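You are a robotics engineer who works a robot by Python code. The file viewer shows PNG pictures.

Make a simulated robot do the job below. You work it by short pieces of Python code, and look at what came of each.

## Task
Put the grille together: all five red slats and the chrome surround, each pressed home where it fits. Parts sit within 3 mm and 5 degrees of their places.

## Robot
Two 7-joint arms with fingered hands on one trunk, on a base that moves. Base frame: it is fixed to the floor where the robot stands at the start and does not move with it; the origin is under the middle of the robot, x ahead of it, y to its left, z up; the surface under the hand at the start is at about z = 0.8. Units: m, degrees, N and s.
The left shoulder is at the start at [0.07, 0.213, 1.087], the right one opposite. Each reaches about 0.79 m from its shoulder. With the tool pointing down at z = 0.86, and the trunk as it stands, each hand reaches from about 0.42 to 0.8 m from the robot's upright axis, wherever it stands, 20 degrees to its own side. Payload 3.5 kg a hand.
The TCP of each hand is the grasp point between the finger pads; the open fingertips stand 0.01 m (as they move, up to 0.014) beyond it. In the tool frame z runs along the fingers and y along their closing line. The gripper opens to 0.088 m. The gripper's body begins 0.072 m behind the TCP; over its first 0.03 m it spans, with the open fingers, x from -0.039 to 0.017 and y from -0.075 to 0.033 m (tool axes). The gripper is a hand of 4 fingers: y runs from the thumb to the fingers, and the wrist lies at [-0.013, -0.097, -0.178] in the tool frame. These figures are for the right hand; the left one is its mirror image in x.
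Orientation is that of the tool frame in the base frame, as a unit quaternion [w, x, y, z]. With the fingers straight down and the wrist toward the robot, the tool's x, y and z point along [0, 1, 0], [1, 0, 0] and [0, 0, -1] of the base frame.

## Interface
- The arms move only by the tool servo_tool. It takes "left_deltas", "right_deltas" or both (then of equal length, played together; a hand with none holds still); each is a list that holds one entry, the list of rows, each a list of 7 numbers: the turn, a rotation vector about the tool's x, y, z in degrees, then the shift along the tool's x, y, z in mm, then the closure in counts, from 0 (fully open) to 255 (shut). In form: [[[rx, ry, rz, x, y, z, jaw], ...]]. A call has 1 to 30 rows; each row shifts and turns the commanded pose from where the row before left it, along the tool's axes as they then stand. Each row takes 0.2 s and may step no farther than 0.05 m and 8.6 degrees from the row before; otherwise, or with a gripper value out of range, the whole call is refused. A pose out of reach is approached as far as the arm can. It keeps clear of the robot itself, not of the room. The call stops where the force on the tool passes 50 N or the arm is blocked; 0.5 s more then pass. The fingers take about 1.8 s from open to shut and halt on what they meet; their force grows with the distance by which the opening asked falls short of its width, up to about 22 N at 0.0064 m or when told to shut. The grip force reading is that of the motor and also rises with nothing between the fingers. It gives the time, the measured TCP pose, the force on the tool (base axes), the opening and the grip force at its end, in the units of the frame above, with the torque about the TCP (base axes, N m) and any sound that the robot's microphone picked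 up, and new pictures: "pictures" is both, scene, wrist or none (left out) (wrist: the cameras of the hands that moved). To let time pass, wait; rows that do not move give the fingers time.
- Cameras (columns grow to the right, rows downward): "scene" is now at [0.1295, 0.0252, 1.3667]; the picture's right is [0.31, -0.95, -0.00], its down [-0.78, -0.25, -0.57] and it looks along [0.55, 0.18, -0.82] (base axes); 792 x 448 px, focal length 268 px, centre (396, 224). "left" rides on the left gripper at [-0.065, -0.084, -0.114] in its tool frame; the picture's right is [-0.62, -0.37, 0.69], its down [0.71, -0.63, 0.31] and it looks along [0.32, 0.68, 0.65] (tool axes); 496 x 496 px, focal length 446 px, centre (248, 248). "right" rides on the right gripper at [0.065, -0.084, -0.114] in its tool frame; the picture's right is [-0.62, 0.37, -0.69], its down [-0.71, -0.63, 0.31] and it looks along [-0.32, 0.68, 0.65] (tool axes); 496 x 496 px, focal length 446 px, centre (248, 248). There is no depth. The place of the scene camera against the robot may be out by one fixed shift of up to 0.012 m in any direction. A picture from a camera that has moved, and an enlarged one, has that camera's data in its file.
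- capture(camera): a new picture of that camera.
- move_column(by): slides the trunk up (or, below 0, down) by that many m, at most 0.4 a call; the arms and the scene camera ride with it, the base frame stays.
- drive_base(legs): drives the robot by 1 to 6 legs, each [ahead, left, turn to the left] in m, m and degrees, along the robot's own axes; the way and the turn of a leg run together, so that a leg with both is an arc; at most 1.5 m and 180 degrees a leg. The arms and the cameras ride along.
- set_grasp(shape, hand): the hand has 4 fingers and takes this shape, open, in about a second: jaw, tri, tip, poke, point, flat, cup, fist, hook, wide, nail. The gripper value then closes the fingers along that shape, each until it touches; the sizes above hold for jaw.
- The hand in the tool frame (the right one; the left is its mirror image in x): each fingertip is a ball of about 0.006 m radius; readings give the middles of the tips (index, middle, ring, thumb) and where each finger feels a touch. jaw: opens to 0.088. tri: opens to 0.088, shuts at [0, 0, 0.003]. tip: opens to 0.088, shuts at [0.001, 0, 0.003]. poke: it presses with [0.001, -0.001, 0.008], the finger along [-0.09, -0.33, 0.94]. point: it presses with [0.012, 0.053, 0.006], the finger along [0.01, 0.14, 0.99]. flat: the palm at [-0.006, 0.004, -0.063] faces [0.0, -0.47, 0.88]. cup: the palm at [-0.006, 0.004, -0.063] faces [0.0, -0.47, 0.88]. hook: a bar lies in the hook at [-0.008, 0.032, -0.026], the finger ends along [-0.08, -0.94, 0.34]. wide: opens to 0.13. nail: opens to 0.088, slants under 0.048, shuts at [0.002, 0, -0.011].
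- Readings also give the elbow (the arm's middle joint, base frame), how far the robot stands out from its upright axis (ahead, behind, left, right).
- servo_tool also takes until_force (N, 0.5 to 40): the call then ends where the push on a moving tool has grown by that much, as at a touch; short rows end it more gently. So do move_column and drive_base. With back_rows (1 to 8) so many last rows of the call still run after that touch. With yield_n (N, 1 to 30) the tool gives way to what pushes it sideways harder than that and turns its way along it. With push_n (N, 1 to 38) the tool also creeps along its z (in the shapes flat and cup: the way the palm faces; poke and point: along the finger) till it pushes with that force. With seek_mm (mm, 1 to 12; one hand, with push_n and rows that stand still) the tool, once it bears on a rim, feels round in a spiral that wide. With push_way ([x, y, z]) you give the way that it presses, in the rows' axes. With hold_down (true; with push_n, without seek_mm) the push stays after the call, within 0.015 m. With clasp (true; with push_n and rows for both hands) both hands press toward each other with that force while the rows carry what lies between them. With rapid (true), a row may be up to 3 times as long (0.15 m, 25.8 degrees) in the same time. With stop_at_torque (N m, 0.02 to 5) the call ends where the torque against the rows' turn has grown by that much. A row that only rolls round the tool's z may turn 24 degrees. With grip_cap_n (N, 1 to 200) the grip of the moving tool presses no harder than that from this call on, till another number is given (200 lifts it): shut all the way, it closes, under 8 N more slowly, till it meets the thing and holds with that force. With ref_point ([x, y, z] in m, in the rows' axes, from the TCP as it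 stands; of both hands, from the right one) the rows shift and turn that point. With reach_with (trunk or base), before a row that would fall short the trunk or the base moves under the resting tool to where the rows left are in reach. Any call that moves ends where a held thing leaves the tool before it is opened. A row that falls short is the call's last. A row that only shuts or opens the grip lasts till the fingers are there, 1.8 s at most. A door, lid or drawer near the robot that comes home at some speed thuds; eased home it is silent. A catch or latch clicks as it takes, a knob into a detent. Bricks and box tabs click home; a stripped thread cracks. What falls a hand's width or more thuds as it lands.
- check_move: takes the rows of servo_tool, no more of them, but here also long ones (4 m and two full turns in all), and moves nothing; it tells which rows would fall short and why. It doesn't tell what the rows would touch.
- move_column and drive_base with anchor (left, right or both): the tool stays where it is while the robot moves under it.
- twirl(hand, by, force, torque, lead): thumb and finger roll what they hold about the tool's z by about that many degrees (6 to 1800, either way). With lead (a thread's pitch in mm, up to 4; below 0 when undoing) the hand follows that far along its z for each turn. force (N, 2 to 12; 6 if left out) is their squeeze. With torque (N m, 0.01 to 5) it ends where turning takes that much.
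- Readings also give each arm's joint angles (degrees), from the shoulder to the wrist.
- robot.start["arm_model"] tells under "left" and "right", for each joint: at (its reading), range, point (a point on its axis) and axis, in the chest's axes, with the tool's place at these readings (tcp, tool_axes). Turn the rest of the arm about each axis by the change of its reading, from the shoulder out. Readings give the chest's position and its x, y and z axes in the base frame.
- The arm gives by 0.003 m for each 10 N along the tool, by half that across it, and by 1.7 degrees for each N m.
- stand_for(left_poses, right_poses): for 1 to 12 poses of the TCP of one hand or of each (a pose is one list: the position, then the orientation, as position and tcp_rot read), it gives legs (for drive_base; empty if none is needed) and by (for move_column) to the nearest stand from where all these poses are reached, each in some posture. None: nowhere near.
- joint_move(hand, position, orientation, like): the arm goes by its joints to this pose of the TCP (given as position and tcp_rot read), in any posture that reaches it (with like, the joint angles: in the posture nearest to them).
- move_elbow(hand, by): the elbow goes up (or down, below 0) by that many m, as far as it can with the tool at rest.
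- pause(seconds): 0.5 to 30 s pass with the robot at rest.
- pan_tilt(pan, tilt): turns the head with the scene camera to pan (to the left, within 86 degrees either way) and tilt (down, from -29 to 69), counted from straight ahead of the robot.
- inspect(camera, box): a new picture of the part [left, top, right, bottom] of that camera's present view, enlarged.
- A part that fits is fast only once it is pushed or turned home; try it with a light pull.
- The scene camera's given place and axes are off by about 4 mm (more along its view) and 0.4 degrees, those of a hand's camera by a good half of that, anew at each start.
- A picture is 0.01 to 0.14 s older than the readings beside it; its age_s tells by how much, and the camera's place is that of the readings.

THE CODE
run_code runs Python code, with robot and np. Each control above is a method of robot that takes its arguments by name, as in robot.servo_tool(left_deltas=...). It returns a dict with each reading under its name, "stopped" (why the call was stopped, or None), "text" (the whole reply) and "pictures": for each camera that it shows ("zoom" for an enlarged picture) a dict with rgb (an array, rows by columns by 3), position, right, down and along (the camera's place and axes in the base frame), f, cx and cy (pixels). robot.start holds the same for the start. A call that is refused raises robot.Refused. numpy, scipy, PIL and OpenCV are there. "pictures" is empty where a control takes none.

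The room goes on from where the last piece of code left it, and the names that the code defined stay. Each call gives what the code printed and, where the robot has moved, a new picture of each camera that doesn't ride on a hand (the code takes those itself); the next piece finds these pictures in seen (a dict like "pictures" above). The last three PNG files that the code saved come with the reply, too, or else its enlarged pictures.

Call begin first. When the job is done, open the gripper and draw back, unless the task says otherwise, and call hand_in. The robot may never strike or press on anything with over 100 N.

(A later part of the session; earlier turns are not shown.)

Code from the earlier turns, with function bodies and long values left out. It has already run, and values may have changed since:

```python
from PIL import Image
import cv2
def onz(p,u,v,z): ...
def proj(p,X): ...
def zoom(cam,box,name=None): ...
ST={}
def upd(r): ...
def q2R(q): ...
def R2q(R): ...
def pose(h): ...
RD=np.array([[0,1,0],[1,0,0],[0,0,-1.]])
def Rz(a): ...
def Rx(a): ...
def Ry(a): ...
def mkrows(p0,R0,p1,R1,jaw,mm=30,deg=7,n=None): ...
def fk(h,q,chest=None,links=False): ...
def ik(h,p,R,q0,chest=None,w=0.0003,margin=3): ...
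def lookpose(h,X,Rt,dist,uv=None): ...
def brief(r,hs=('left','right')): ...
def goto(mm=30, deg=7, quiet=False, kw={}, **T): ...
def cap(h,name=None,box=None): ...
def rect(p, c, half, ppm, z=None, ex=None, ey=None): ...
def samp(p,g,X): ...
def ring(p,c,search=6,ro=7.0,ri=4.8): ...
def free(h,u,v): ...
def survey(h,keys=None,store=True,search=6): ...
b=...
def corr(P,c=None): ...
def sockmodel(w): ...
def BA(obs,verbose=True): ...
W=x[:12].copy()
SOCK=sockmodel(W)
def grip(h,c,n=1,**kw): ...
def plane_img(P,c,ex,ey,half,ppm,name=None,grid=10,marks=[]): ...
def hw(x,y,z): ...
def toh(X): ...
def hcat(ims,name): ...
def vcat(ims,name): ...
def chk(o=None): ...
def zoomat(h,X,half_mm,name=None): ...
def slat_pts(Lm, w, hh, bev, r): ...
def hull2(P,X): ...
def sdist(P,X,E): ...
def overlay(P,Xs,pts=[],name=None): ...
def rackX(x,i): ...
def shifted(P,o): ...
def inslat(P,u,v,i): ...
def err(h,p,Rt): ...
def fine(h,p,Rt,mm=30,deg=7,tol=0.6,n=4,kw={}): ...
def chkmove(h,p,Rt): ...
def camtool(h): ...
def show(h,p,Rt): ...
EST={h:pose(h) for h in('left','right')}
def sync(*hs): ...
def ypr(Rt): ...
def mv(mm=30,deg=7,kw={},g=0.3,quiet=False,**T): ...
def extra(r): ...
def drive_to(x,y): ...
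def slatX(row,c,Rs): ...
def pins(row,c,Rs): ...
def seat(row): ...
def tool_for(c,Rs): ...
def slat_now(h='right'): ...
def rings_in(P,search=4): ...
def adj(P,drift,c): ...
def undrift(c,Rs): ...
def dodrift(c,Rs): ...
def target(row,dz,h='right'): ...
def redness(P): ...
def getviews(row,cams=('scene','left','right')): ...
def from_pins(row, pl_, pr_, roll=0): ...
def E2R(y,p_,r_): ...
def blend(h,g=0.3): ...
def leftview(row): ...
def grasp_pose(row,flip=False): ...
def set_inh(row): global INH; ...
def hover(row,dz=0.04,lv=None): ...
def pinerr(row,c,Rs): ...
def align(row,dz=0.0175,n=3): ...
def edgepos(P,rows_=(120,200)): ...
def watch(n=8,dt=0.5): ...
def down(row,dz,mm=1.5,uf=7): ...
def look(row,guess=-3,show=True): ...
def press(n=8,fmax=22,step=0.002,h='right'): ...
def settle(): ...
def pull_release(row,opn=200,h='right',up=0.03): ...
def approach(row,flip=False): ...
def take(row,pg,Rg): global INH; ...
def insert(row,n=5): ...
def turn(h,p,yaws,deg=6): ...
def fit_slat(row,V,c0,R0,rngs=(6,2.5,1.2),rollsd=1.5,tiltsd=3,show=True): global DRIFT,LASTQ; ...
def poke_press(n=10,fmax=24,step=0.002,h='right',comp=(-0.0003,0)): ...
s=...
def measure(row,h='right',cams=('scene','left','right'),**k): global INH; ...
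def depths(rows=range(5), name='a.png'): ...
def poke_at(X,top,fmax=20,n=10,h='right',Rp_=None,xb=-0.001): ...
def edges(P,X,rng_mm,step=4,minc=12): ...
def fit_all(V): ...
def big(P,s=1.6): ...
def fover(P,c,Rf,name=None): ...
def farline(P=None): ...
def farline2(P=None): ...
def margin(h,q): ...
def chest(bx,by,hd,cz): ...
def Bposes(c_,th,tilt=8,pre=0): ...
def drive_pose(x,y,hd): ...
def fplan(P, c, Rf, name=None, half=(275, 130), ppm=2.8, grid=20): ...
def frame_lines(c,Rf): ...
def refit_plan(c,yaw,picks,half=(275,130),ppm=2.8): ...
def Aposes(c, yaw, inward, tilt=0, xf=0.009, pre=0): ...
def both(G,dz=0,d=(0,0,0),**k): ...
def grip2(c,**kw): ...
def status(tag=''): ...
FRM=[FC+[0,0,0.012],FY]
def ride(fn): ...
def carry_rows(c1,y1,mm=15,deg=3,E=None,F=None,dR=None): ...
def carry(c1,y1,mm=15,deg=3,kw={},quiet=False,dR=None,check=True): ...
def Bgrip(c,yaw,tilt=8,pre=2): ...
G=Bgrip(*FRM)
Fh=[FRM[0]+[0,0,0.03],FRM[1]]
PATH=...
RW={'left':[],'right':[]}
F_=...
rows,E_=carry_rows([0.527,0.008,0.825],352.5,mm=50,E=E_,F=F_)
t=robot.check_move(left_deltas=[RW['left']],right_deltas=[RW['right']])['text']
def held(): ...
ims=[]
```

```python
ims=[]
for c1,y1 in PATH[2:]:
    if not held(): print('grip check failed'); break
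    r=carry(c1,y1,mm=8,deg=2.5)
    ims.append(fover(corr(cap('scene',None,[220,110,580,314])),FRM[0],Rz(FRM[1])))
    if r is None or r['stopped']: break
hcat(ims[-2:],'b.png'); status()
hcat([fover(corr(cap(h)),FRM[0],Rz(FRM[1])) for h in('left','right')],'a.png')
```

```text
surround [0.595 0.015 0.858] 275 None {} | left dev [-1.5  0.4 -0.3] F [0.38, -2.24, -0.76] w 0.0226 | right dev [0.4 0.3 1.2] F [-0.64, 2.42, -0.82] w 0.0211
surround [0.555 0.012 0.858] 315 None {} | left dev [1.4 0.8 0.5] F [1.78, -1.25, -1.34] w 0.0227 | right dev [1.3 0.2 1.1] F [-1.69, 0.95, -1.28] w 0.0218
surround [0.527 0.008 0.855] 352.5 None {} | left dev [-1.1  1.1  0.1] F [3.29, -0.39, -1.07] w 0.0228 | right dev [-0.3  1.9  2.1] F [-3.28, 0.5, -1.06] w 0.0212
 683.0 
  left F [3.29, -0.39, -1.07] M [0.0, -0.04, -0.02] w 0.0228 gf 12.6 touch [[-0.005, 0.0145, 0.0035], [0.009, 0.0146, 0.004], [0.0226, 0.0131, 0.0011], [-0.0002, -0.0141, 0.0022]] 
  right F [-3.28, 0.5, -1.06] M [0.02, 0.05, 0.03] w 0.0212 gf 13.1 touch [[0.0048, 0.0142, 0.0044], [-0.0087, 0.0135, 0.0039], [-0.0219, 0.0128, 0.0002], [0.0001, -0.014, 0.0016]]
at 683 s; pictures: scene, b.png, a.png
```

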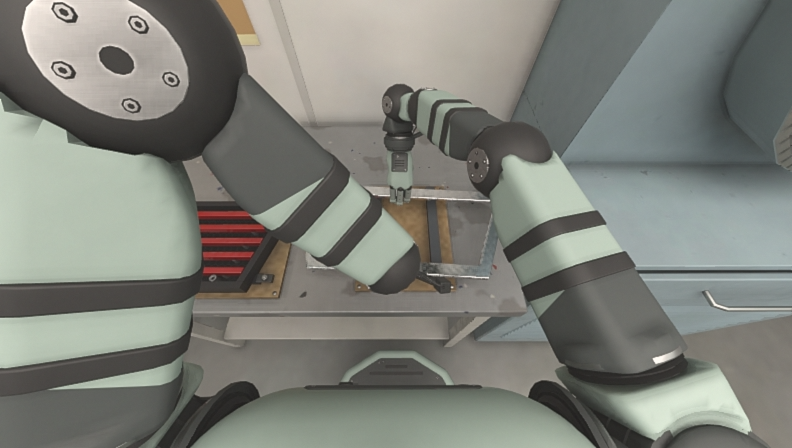

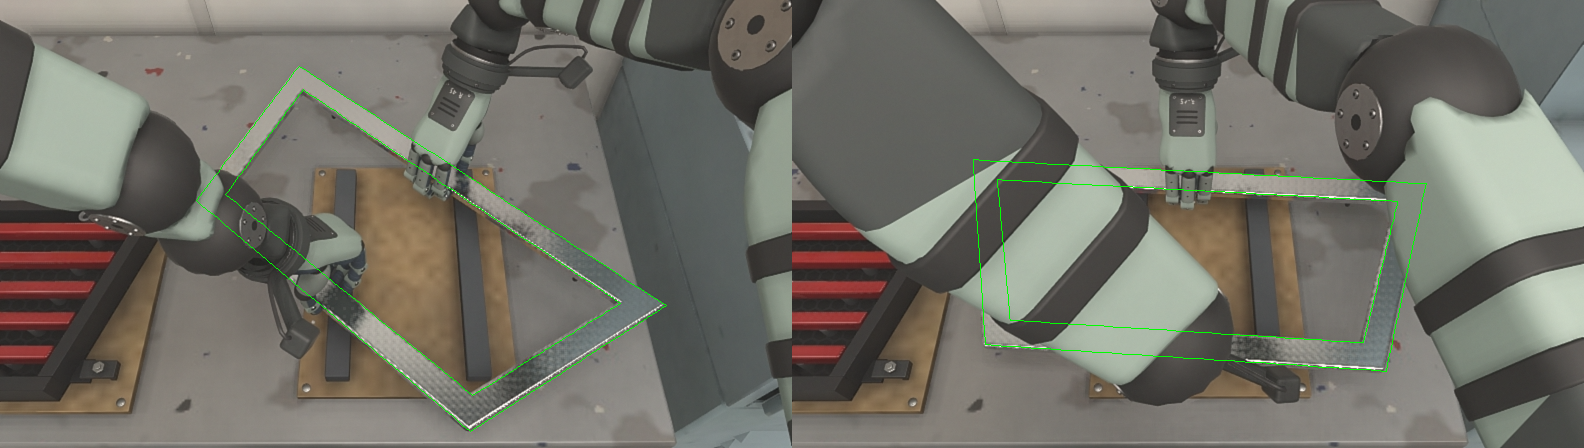

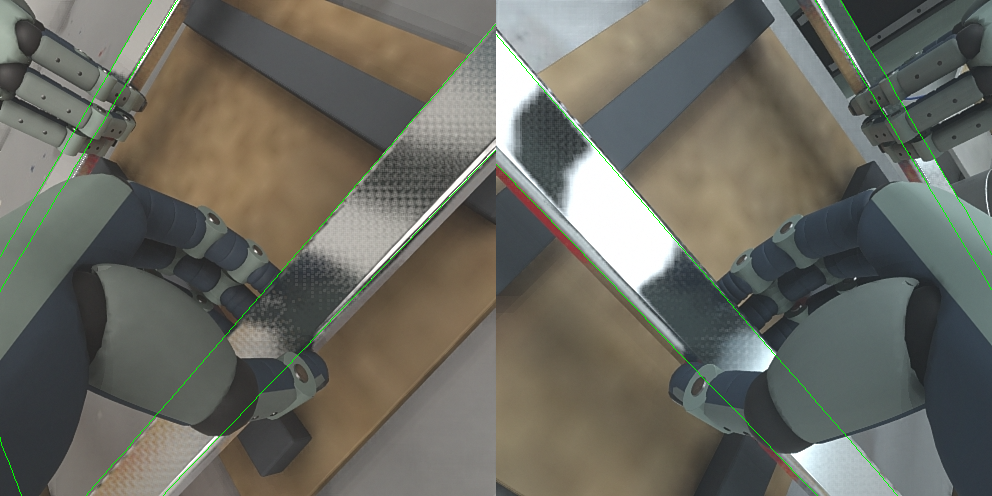

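```python
r=carry([0.528,0.008,0.831],352.5,mm=5,kw=dict(until_force=6))
for z in(0.827,0.825,0.8235):
    r=carry([0.528,0.008,z],352.5,mm=2,kw=dict(until_force=6))
    if r is None or ST['left_mean force'][2]+ST['right_mean force'][2]>-0.3: break
if ST['left_mean force'][2]+ST['right_mean force'][2]>-0.6:
    grip2(140)
    sync(); mv(mm=8,g=0.5,**{h:(EST[h][0]+[0,0,0.04],EST[h][1]) for h in EST})
    FRM[0][2]=0.825; FRM[1]-=360
    mv(left=(np.array([0.50,0.24,0.93]),Rz(-40)@RD),quiet=True)
    print(turn('right',[0.59,-0.06,0.92],[140]) and turn('right',[0.56,-0.14,0.93],[95]))
    Q=corr(zoomat('scene',FRM[0],180)); fplan(Q,FRM[0],Rz(FRM[1]),'a.png');
```

```text
surround [0.528 0.008 0.831] 352.5 None {} | left dev [ 0.2 -0.2  0.3] F [2.79, -0.84, -0.99] w 0.0228 | right dev [0.8 0.6 0.8] F [-2.78, 0.29, -1.04] w 0.0211
surround [0.528 0.008 0.827] 352.5 None {} | left dev [0.5 1.7 0.2] F [1.49, -0.16, -1.0] w 0.0228 | right dev [0.3 2.5 2. ] F [-1.36, 0.19, -1.15] w 0.0217
surround [0.528 0.008 0.825] 352.5 None {} | left dev [1.1 0.2 0.9] F [2.91, -0.28, -0.76] w 0.0228 | right dev [0.7 1.2 0.6] F [-2.79, 0.42, -1.18] w 0.0218
surround [0.528  0.008  0.8235] 352.5 None {} | left dev [0.6 0.5 0.9] F [2.45, -0.14, 2.41] w 0.0228 | right dev [1.8 1.  1.9] F [-2.26, 0.31, 0.32] w 0.0218
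left w 0.0387 gf 0.1 None
right w 0.0394 gf 0.0 None
{}
left p [0.4347 0.0168 0.8708] ypr [-9.36  7.9   0.22] dev [-1.5 -0.7 -1.4] [ 0.07  0.59 -0.  ] F [0.11, -0.16, -0.19] M [0.0, -0.01, -0.03] w 0.0387
right p [ 0.6223 -0.0075  0.8715] ypr [174.84   8.13   0.15] dev [-1.2 -2.3 -0.4] [-0.03 -0.04 -0.05] F [0.26, -0.47, -0.07] M [0.01, -0.02, -0.02] w 0.0394
140 [118.4, 6.5, 25.7, 65.6, -13.6, -81.4, -117.0] [0.4192, -0.2072, 1.2204] [0.01, -0.37, 0.0] 0.0394
95 [135.2, 29.6, 20.6, 96.6, -2.2, -50.5, -99.3] [0.3439, -0.3196, 1.268] [-0.06, 0.07, -0.24] 0.0394
True
at 701 s; pictures: scene, a.png
```

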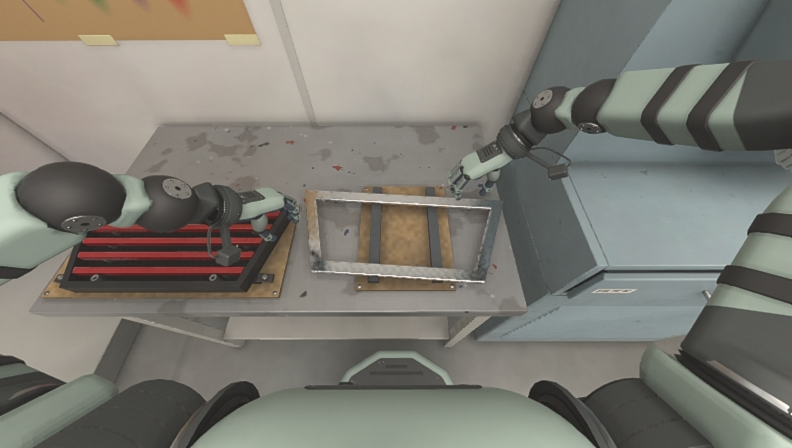

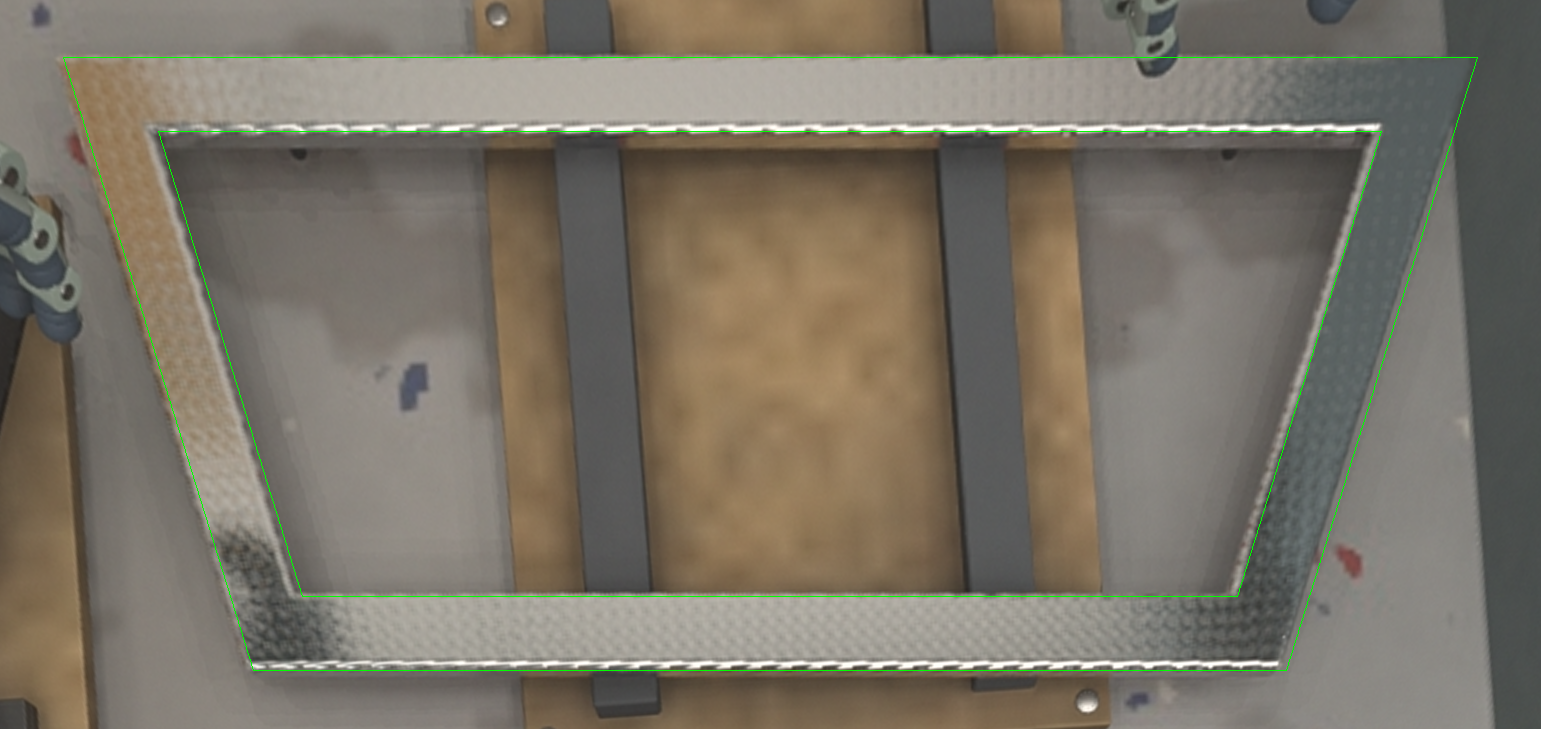

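```python
FRM[0],FRM[1]=refit_plan(FRM[0],FRM[1],[(59,57),(1470,58),(1282,667),(249,667),(151,128),(1379,129),(1236,594),(293,594)]); print(FRM)
G={'left':Aposes(FRM[0],FRM[1],False,6,xf=0.009,pre=2)['left'],'right':Aposes(FRM[0],FRM[1],True,6,xf=0.009,pre=2)['right']}
for h in G: print(h,G[h][0],ypr(G[h][1]))
ok=turn('right',[0.54,-0.12,0.93],[50,0]) and turn('right',[0.52,-0.18,0.92],[-55,-110]); print(ok)
for h in G: print(chkmove(h,G[h][0],G[h][1]))
```

```text
[ 0.8036  1.8304 -0.0162] [ 0.7  0.4  0.9 -0.7 -0.5  0.2 -0.4  0.3 -0.2 -0.8  0.   0.8 -0.3  1.5 -0.2 -1.7]
[array([0.529 , 0.0097, 0.825 ]), np.float64(-7.516228913629411)]
left [0.5617 0.2136 0.8334] [-82.27   0.    -6.  ]
right [ 0.5137 -0.2003  0.8334] [-112.77    0.      6.  ]
50 [145.6, 36.0, 23.3, 121.4, 10.5, -10.0, -63.9] [0.2965, -0.3451, 1.2894] [-0.4, 0.42, -0.01] 0.0394
0 [149.1, 17.7, 30.5, 131.4, 33.6, 13.1, 2.4] [0.3116, -0.2572, 1.3332] [0.15, -0.46, -0.13] 0.0394
-55 [146.7, 1.4, 31.1, 126.9, 53.8, -6.8, 60.6] [0.332, -0.1716, 1.335] [-0.26, 0.06, -0.28] 0.0394
-110 [135.5, -5.7, 29.7, 100.7, 67.7, -45.0, 88.9] [0.3752, -0.1412, 1.2897] [-0.08, -0.27, -0.1] 0.0394
True
every row is in reach
left fingertips at the last pose, as now bent (base frame): [[0.559, 0.186, 0.829], [0.573, 0.188, 0.828], [0.587, 0.19, 0.83], [0.557, 0.238, 0.83]]
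every row is in reach
right fingertips at the last pose, as now bent (base frame): [[0.51, -0.227, 0.83], [0.496, -0.22, 0.829], [0.483, -0.216, 0.831], [0.525, -0.176, 0.83]]
at 712 s; pictures: scene
```

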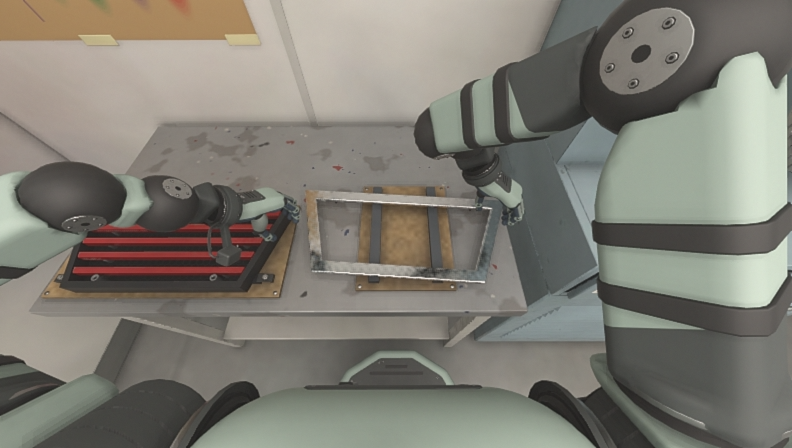

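```python
both(G,0.05,g=0.5,quiet=True)
both(G,0.016,g=0.5,mm=8,quiet=True)
both(G,0.004,g=0.5,mm=5,kw=dict(until_force=4),quiet=True)
r=both(G,0.0,g=0.3,mm=3,kw=dict(until_force=4))
grip2(255,grip_cap_n=13); r=upd(robot.pause(seconds=1.5)); status()
carry(FRM[0]+[0,0,0.012],FRM[1],mm=3); upd(robot.pause(seconds=2)); status()
hcat([fover(corr(cap(h)),FRM[0],Rz(FRM[1])) for h in('left','right')],'a.png')
fover(corr(zoomat('scene',FRM[0],180)),FRM[0],Rz(FRM[1]),'b.png');
```

```text
left p [0.5617 0.2137 0.8333] ypr [-82.2    0.05  -6.  ] dev [-0.   0.5 -0.4] [0.18 0.02 0.21] F [-0.27, -0.06, -0.14] M [0.01, 0.02, 0.0] w 0.0387
right p [ 0.5138 -0.2003  0.8334] ypr [-112.73   -0.02    6.03] dev [ 0.5 -0.   0.1] [-0.11 -0.06  0.13] F [-0.13, 0.1, -0.01] M [0.01, -0.02, -0.04] w 0.0394
left w 0.0203 gf 13.0 [[-0.0052, 0.0117, 0.0036], [0.0086, 0.0113, 0.003], [0.0233, 0.0106, 0.0009], [0.0005, -0.0149, 0.0018]]
right w 0.0204 gf 13.4 [[0.0064, 0.0112, 0.0035], [-0.0088, 0.0109, 0.0019], [-0.0227, 0.0094, 0.0003], [-0.0004, -0.0162, 0.003]]
{}
 723.4 
  left F [0.15, 0.88, 0.01] M [0.0, 0.01, -0.04] w 0.0199 gf 12.9 touch [[-0.0048, 0.012, 0.004], [0.0093, 0.011, 0.0032], [0.0237, 0.0113, 0.0011], [0.0004, -0.0147, 0.0022]] 
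  right F [0.4, 0.26, 0.39] M [-0.03, 0.0, 0.04] w 0.0203 gf 13.3 touch [[0.0057, 0.0112, 0.004], [-0.0101, 0.0114, 0.0016], [-0.0233, 0.0096, 0.0], [0.0003, -0.016, 0.0032]]
surround [0.529  0.0097 0.837 ] -7.52 None {} | left dev [ 1.2 -0.1 -0.5] F [0.63, 0.97, -0.67] w 0.0194 | right dev [ 0.6 -0.   0.2] F [0.26, -1.19, -0.96] w 0.0195
 727.4 
  left F [0.07, 0.9, -0.76] M [0.01, 0.07, -0.02] w 0.0194 gf 12.3 touch [[-0.0049, 0.0114, 0.0038], [0.0094, 0.0112, 0.0041], [0.0226, 0.01, 0.0005], [0.0006, -0.0147, 0.002]] 
  right F [-0.22, -1.15, -1.0] M [-0.01, -0.03, 0.06] w 0.0195 gf 12.8 touch [[0.0056, 0.0114, 0.0042], [-0.0086, 0.011, 0.003], [-0.0226, 0.0104, -0.0001], [-0.0003, -0.0154, 0.003]]
at 727 s; pictures: scene, a.png, b.png
```

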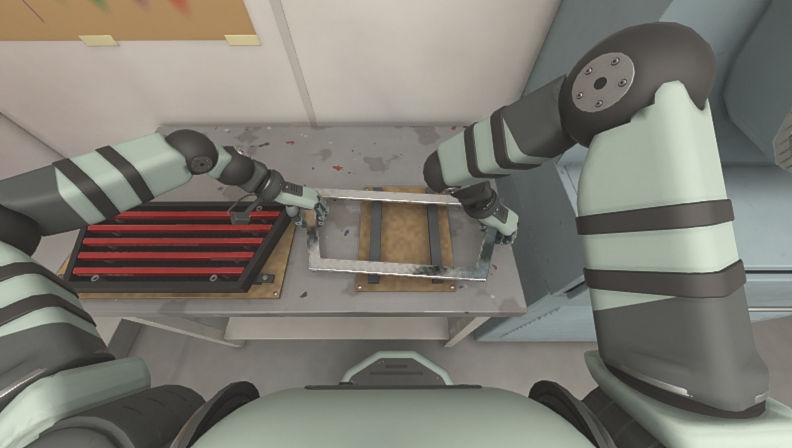

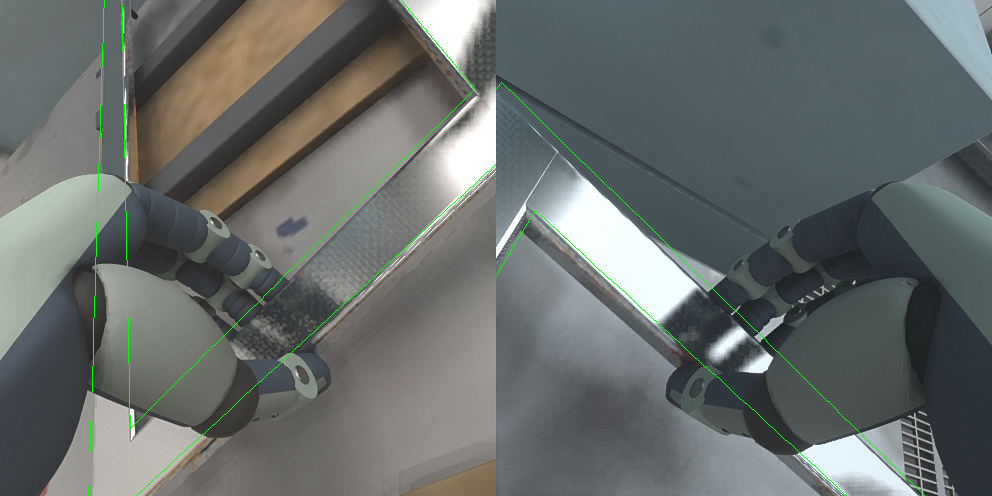

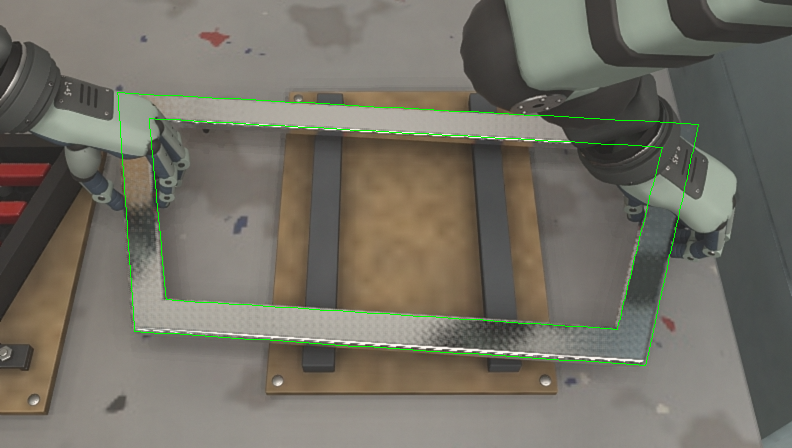

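```python
ride(lambda:robot.move_column(by=0.055))
carry(FRM[0],-3.8,deg=1.5)
if held():
    bx,by,bh=ST['robot x, y, heading']; d=Rz(-bh)@np.array([0.0,0.515,0])
    ride(lambda:robot.drive_base(legs=[[float(d[0]),float(d[1]),0.0]])); status()
hcat([fover(corr(cap(h)),FRM[0],Rz(FRM[1])) for h in('left','right')],'a.png')
fover(corr(zoomat('scene',FRM[0],180)),FRM[0],Rz(FRM[1]),'b.png');
```

```text
base [0.0925, 0.0505, -3.0] 1.1565 None {} surround [array([0.5292, 0.0096, 0.8918]), np.float64(-7.609491988590132)] span 0.4167963319867285 0.41713660258297913
surround [0.5292 0.0096 0.8918] -3.8 None {} | left dev [-0.5  1.2  0.7] F [-0.14, 1.5, -0.81] w 0.0194 | right dev [0.1 1.2 0. ] F [-0.16, -1.84, -1.01] w 0.019
base [0.0916, 0.5545, -2.8] 1.1567 None {} surround [array([0.5298, 0.5277, 0.8922]), np.float64(-3.164995012782516)] span 0.41713660258297913 0.4179963225638367
 734.9 
  left F [-0.04, 1.53, -0.68] M [0.01, 0.04, -0.01] w 0.0196 gf 12.9 touch [[-0.0056, 0.0124, 0.0045], [0.0091, 0.0105, 0.0026], [0.0225, 0.0102, -0.0001], [0.0002, -0.0156, 0.0026]] 
  right F [0.05, -1.81, -1.51] M [-0.02, 0.01, -0.01] w 0.019 gf 13.2 touch [[0.0051, 0.0104, 0.0028], [-0.0106, 0.0113, 0.0025], [-0.0223, 0.0097, -0.0004], [0.001, -0.0152, 0.0028]]
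at 735 s; pictures: scene, a.png, b.png
```

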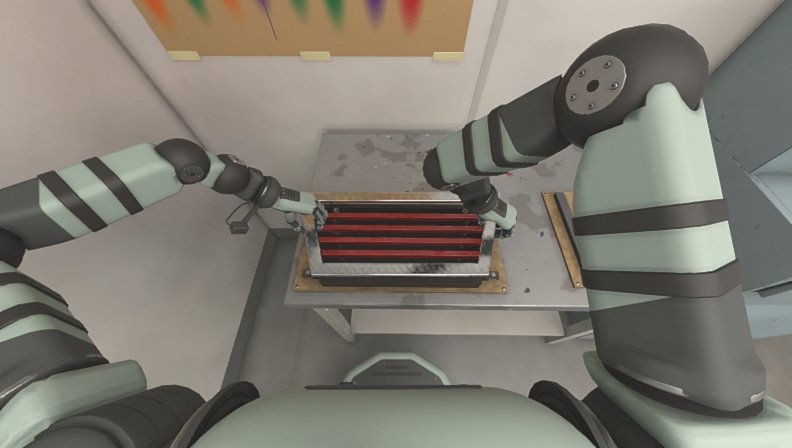

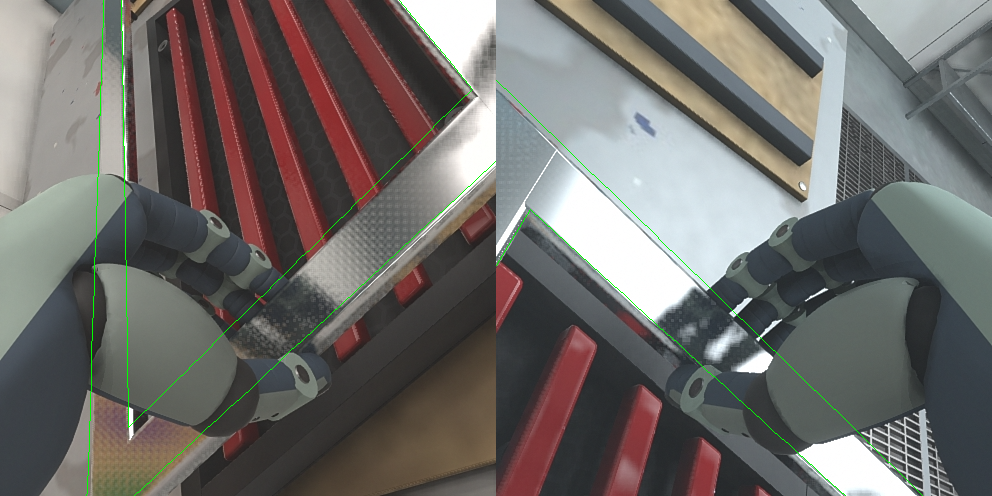

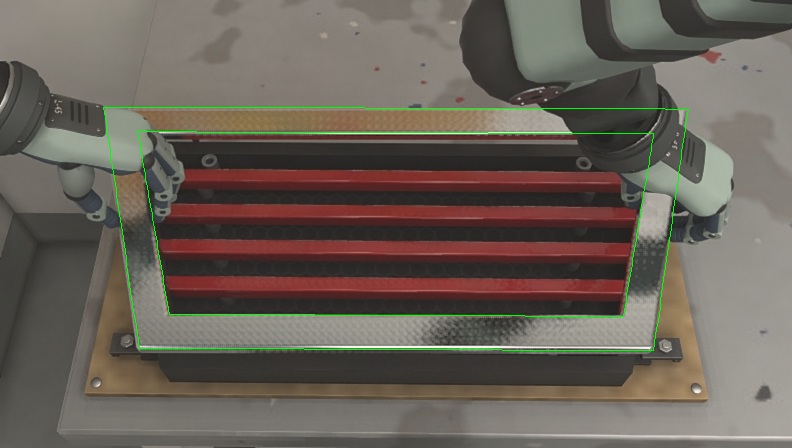

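```python
Q=corr(zoomat('scene',hw(0.088,0.172,0.85),40));Q2=corr(zoomat('scene',hw(0.088,-0.172,0.85),40))
for q,k in((Q,'LF'),(Q2,'RF')): Y,rad,sc,res=ring(q,SOCK[k]); print(k,(Y-SOCK[k])*1000,rad,sc)
r=carry([W[0],W[1],0.863],W[2],mm=5,deg=0.5)
def bright(P,k=1.7): return Image.fromarray(P['rgb']).point(lambda v:min(255,int(255*(v/255)**(1/k))))
def corners():
    Qs=[corr(zoomat('scene',hw(0.088,s*0.172,0.85),32)) for s in(1,-1)]+[corr(zoomat('scene',hw(-0.1,s*0.16,0.85),32)) for s in(1,-1)]
    hcat([bright(q) for q in Qs[:2]],'a.png');hcat([bright(q) for q in Qs[2:]],'b.png')
    Wq=[corr(cap(h)) for h in('left','right')]; hcat([bright(q,1.4) for q in Wq],'c.png'); return Qs,Wq
Qs,Wq=corners()
```

```text
LF [0.118  0.6897 0.    ] 7.012899368161629 0.8551759
RF [0.2398 0.6312 0.    ] 7.0091423102343935 0.8774193
surround [0.5348 0.5263 0.863 ] -3.45 None {} | left dev [ 0.1 -0.8 -0.7] F [-0.1, 1.01, -0.7] w 0.0194 | right dev [ 0.4 -0.4  0.6] F [-0.15, -1.23, -0.98] w 0.0191
at 737 s; pictures: scene, a.png, b.png, c.png
```

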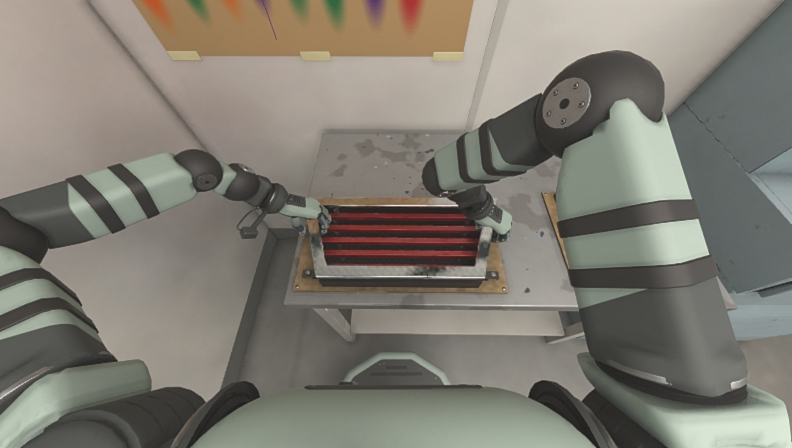

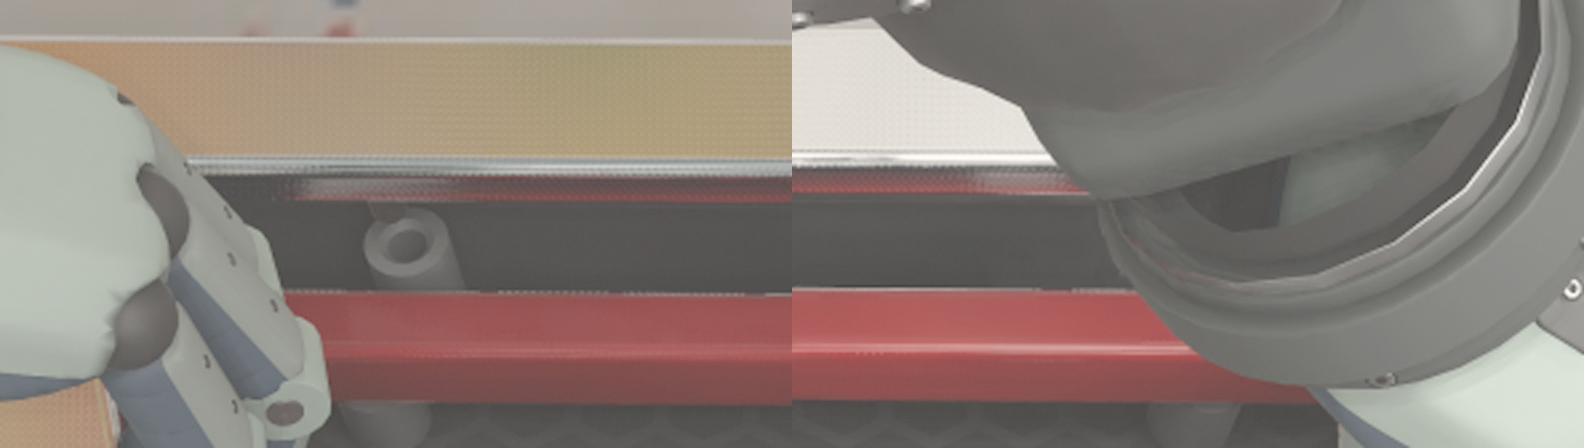

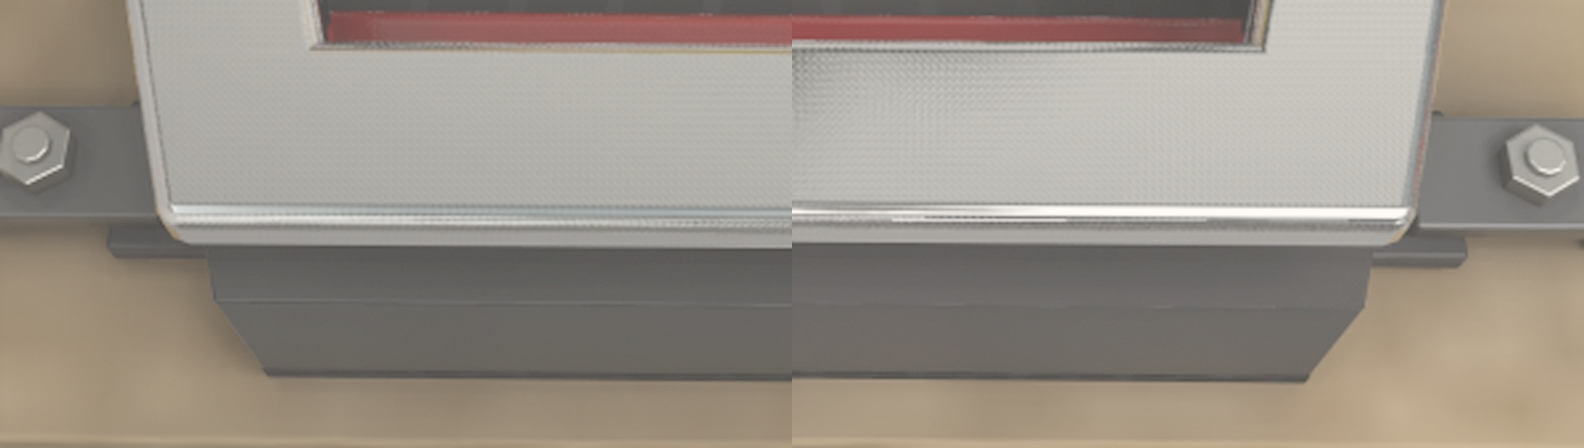

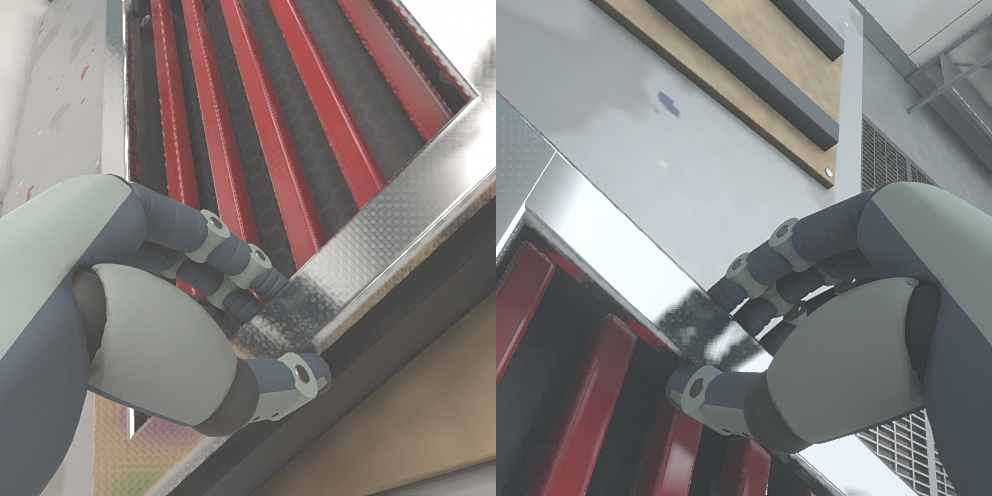

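```python
import inspect as _i
print(FRM, SOCK)
status()
Qs,Wq=corners()
```

```text
[array([0.5348, 0.5263, 0.863 ]), np.float64(-3.4529117614225187)] {'L0': array([0.471 , 0.6638, 0.8277]), 'L1': array([0.5076, 0.6728, 0.8277]), 'L2': array([0.5441, 0.6819, 0.8277]), 'L3': array([0.5807, 0.691 , 0.8277]), 'L4': array([0.6173, 0.7   , 0.8277]), 'LF': array([0.6333, 0.6926, 0.844 ]), 'LN': array([0.454 , 0.6553, 0.844 ]), 'R0': array([0.4549, 0.3975, 0.8277]), 'R1': array([0.4902, 0.3841, 0.8277]), 'R2': array([0.5254, 0.3707, 0.8277]), 'R3': array([0.5606, 0.3573, 0.8277]), 'R4': array([0.5958, 0.3439, 0.8277]), 'RF': array([0.6126, 0.3494, 0.844 ]), 'RN': array([0.4391, 0.4079, 0.844 ])}
 737.3 
  left F [-0.1, 1.01, -0.7] M [0.03, 0.0, 0.0] w 0.0194 gf 13.6 touch [[-0.0051, 0.0122, 0.004], [0.0086, 0.0106, 0.0027], [0.0228, 0.0111, -0.0007], [0.0, -0.0149, 0.0038]] 
  right F [-0.15, -1.23, -0.98] M [-0.03, 0.02, -0.02] w 0.0191 gf 12.5 touch [[0.0045, 0.0106, 0.0035], [-0.0092, 0.0113, 0.0027], [-0.0223, 0.0107, 0.0002], [0.0, -0.0146, 0.0025]]
at 737 s; pictures: a.png, b.png, c.png
```

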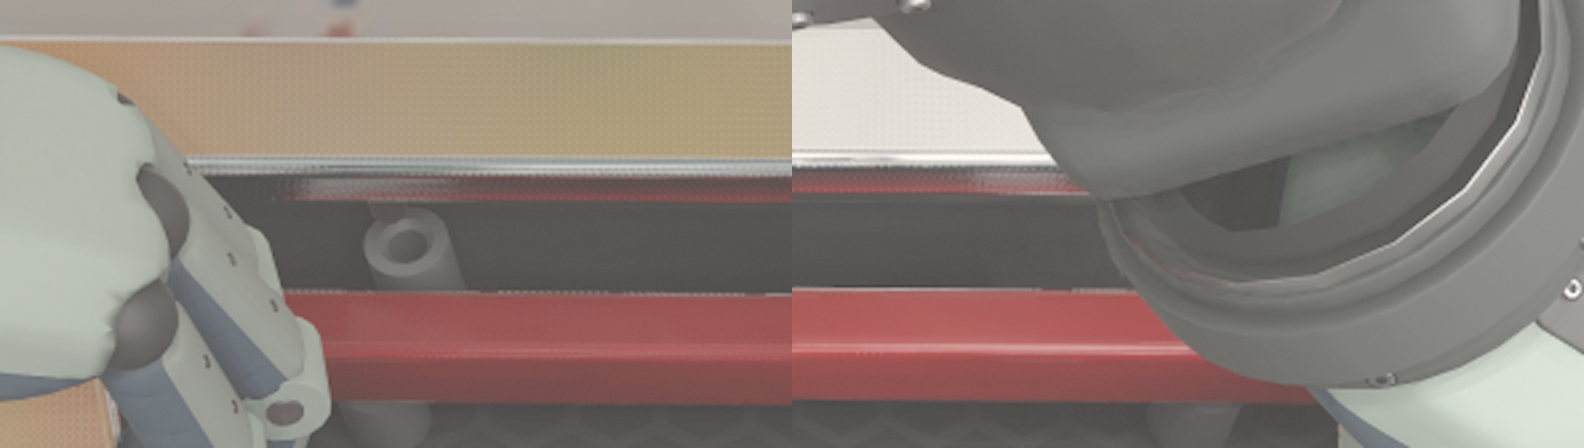

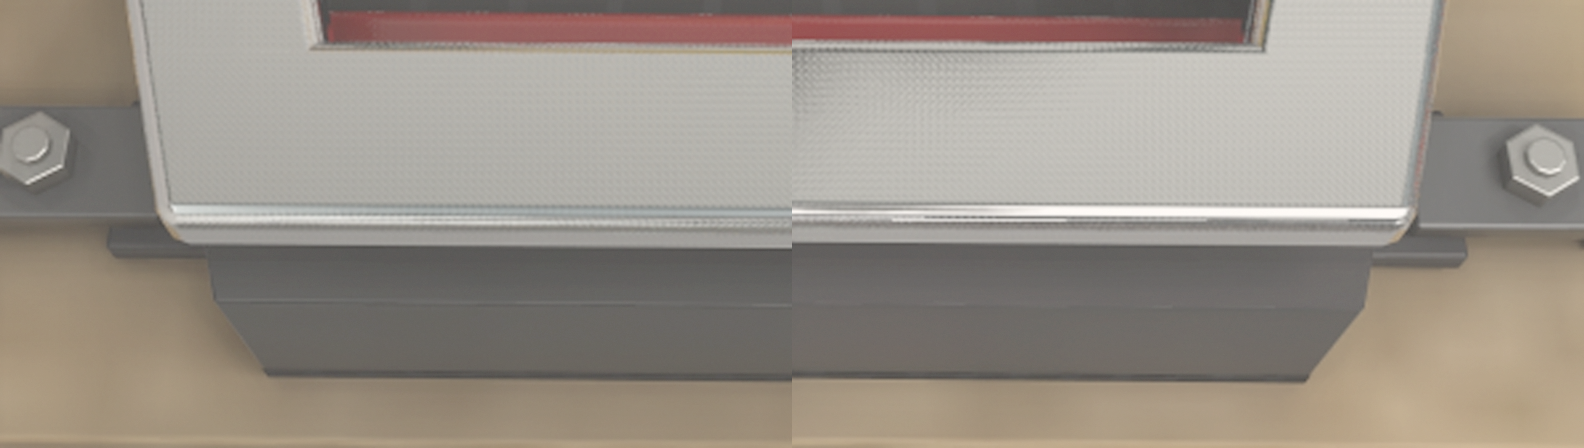

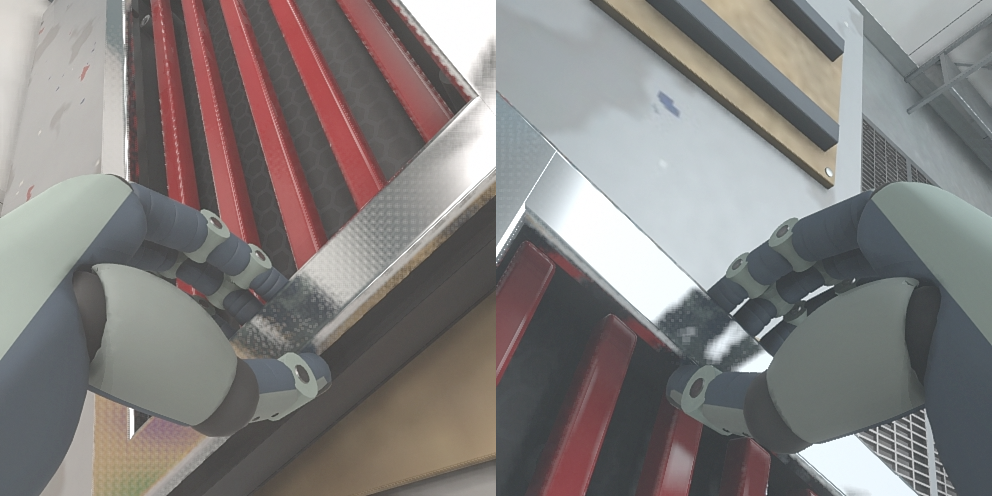

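```python
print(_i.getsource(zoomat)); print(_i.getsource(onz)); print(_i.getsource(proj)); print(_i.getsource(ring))
P=Qs[0]
s=onz(P,(406,243),0.844); b=onz(P,(386,203),0.863-0.0086)
print(s,b,(b-s)*1000, SOCK['LF'])
for k in('LF','RF','LN','RN'):
    for P,n in zip(Wq,('left','right')):
        print(k,n,proj(P,SOCK[k]))
```

```text
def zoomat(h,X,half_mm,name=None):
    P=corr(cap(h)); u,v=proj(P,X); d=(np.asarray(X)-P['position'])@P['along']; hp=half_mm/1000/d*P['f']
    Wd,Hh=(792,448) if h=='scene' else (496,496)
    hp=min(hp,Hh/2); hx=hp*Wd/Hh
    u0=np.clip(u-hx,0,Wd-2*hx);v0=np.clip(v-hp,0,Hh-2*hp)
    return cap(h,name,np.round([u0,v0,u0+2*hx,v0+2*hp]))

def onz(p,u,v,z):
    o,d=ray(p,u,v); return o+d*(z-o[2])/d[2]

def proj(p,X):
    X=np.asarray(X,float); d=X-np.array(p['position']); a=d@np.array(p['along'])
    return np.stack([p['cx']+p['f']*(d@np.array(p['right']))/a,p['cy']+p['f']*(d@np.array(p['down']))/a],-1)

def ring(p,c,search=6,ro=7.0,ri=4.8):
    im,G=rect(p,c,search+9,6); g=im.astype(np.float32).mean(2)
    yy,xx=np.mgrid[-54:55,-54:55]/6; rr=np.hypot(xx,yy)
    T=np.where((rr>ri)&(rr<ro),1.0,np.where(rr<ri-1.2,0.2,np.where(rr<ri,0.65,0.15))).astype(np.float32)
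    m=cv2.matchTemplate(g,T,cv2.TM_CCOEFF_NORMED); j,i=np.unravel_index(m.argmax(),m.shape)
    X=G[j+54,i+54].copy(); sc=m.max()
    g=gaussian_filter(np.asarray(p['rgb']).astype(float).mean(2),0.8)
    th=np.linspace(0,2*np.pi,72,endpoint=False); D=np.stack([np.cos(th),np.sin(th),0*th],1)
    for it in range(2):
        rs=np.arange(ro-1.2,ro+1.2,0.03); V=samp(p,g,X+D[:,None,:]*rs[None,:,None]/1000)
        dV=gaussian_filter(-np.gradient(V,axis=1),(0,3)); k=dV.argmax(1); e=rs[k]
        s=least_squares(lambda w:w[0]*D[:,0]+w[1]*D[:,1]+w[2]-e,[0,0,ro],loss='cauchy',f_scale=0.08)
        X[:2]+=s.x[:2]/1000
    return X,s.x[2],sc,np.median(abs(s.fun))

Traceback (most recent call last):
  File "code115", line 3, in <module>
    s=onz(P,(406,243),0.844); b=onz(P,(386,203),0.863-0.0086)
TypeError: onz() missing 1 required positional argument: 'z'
at 737 s; pictures: none, as the robot has not moved
```

```python
P=Qs[0]
s=onz(P,406,243,0.844); b=onz(P,386,203,0.863-0.0086)
print(s,b,(b-s)*1000, SOCK['LF'])
for k in('LF','RF','LN','RN'):
    for P,n in zip(Wq,('left','right')):
        print(k,n,proj(P,SOCK[k]))
Z1=corr(zoomat('left',SOCK['RF']+[0,0,0.004],30)); Z2=corr(zoomat('left',SOCK['RN']+[0,0,0.004],30))
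Z3=corr(zoomat('scene',SOCK['LF']+[0,0,0.004],20))
hcat([bright(Z1,2.0),bright(Z2,2.0)],'a.png'); hcat([bright(Z3,2.0)],'b.png')
for Z,k in((Z1,'RF'),(Z2,'RN'),(Z3,'LF')):
    print(k,proj(Z,SOCK[k]),proj(Z,SOCK[k]+[0,0,0.019-0.0086]))
```

```text
[0.6333 0.6931 0.844 ] [0.6342 0.6944 0.8544] [ 0.9136  1.3379 10.4   ] [0.6333 0.6926 0.844 ]
LF left [166.2107 345.2102]
LF right [  995.2015 -1315.5228]
RF left [144.4006  20.0125]
RF right [-99.215  386.3041]
LN left [455.6979  67.4291]
LN right [ 131.9478 9422.5125]
RN left [ 305.7968 -117.1864]
RN right [348.1139 681.9989]
RF [275.2748 160.2532] [207.0091  96.7336]
RN [ 264.8667 -708.6229] [ 218.1615 -790.5319]
LF [401.1644 234.6022] [388.9767 198.8108]
at 737 s; pictures: a.png, b.png
```

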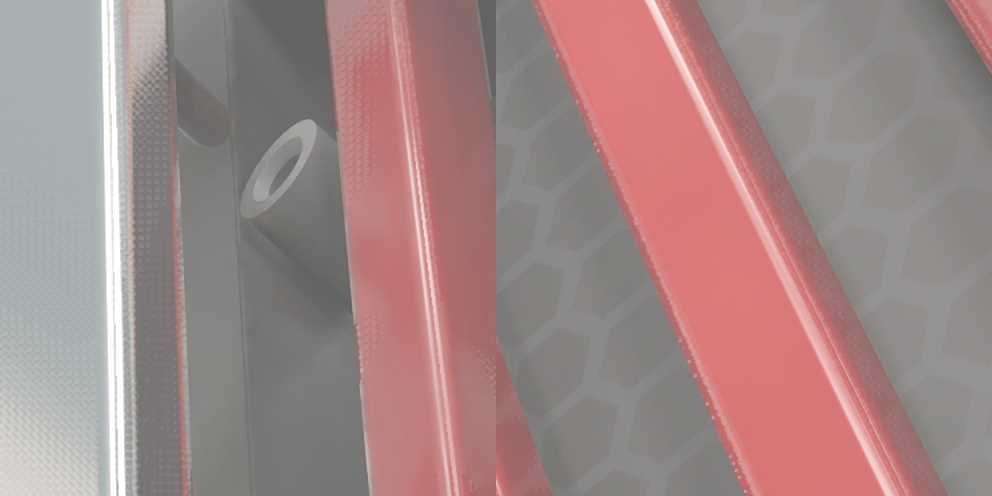

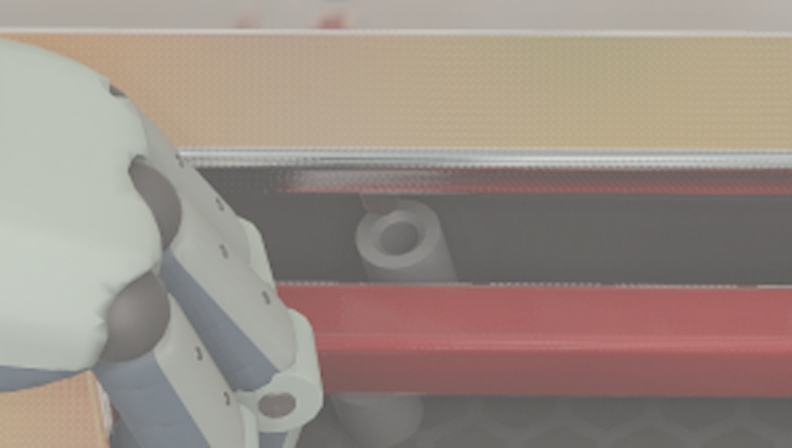

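```python
from PIL import Image
def crop(P,u,v,r,k=4,gain=2.2):
    im=np.asarray(P['rgb']).astype(float)[int(v-r):int(v+r),int(u-r):int(u+r)]
    lo,hi=np.percentile(im,1),np.percentile(im,85)
    im=np.clip((im-lo)/(hi-lo)*230,0,255).astype(np.uint8)
    return cv2.resize(im,None,fx=k,fy=k,interpolation=cv2.INTER_CUBIC)
A=crop(Z1,245,145,90,4);B=crop(Z3,395,225,60,6)
Image.fromarray(np.hstack([A,B])).save('a.png')
s=onz(Z1,277,169,0.844);print(s-SOCK['RF'])
for z in(0.8524,0.8534,0.8544,0.8554): print(z,(onz(Z1,206,124,z)-s)*1000)
print(Z1['position'])
```

```text
[-0.      0.0025  0.    ]
0.8524 [ 2.6394 -2.7514  8.4   ]
0.8534 [1.7202 0.4836 9.4   ]
0.8544 [ 0.8009  3.7186 10.4   ]
0.8554 [-0.1183  6.9536 11.4   ]
[0.4857 0.8049 0.9933]
at 737 s; pictures: a.png
```

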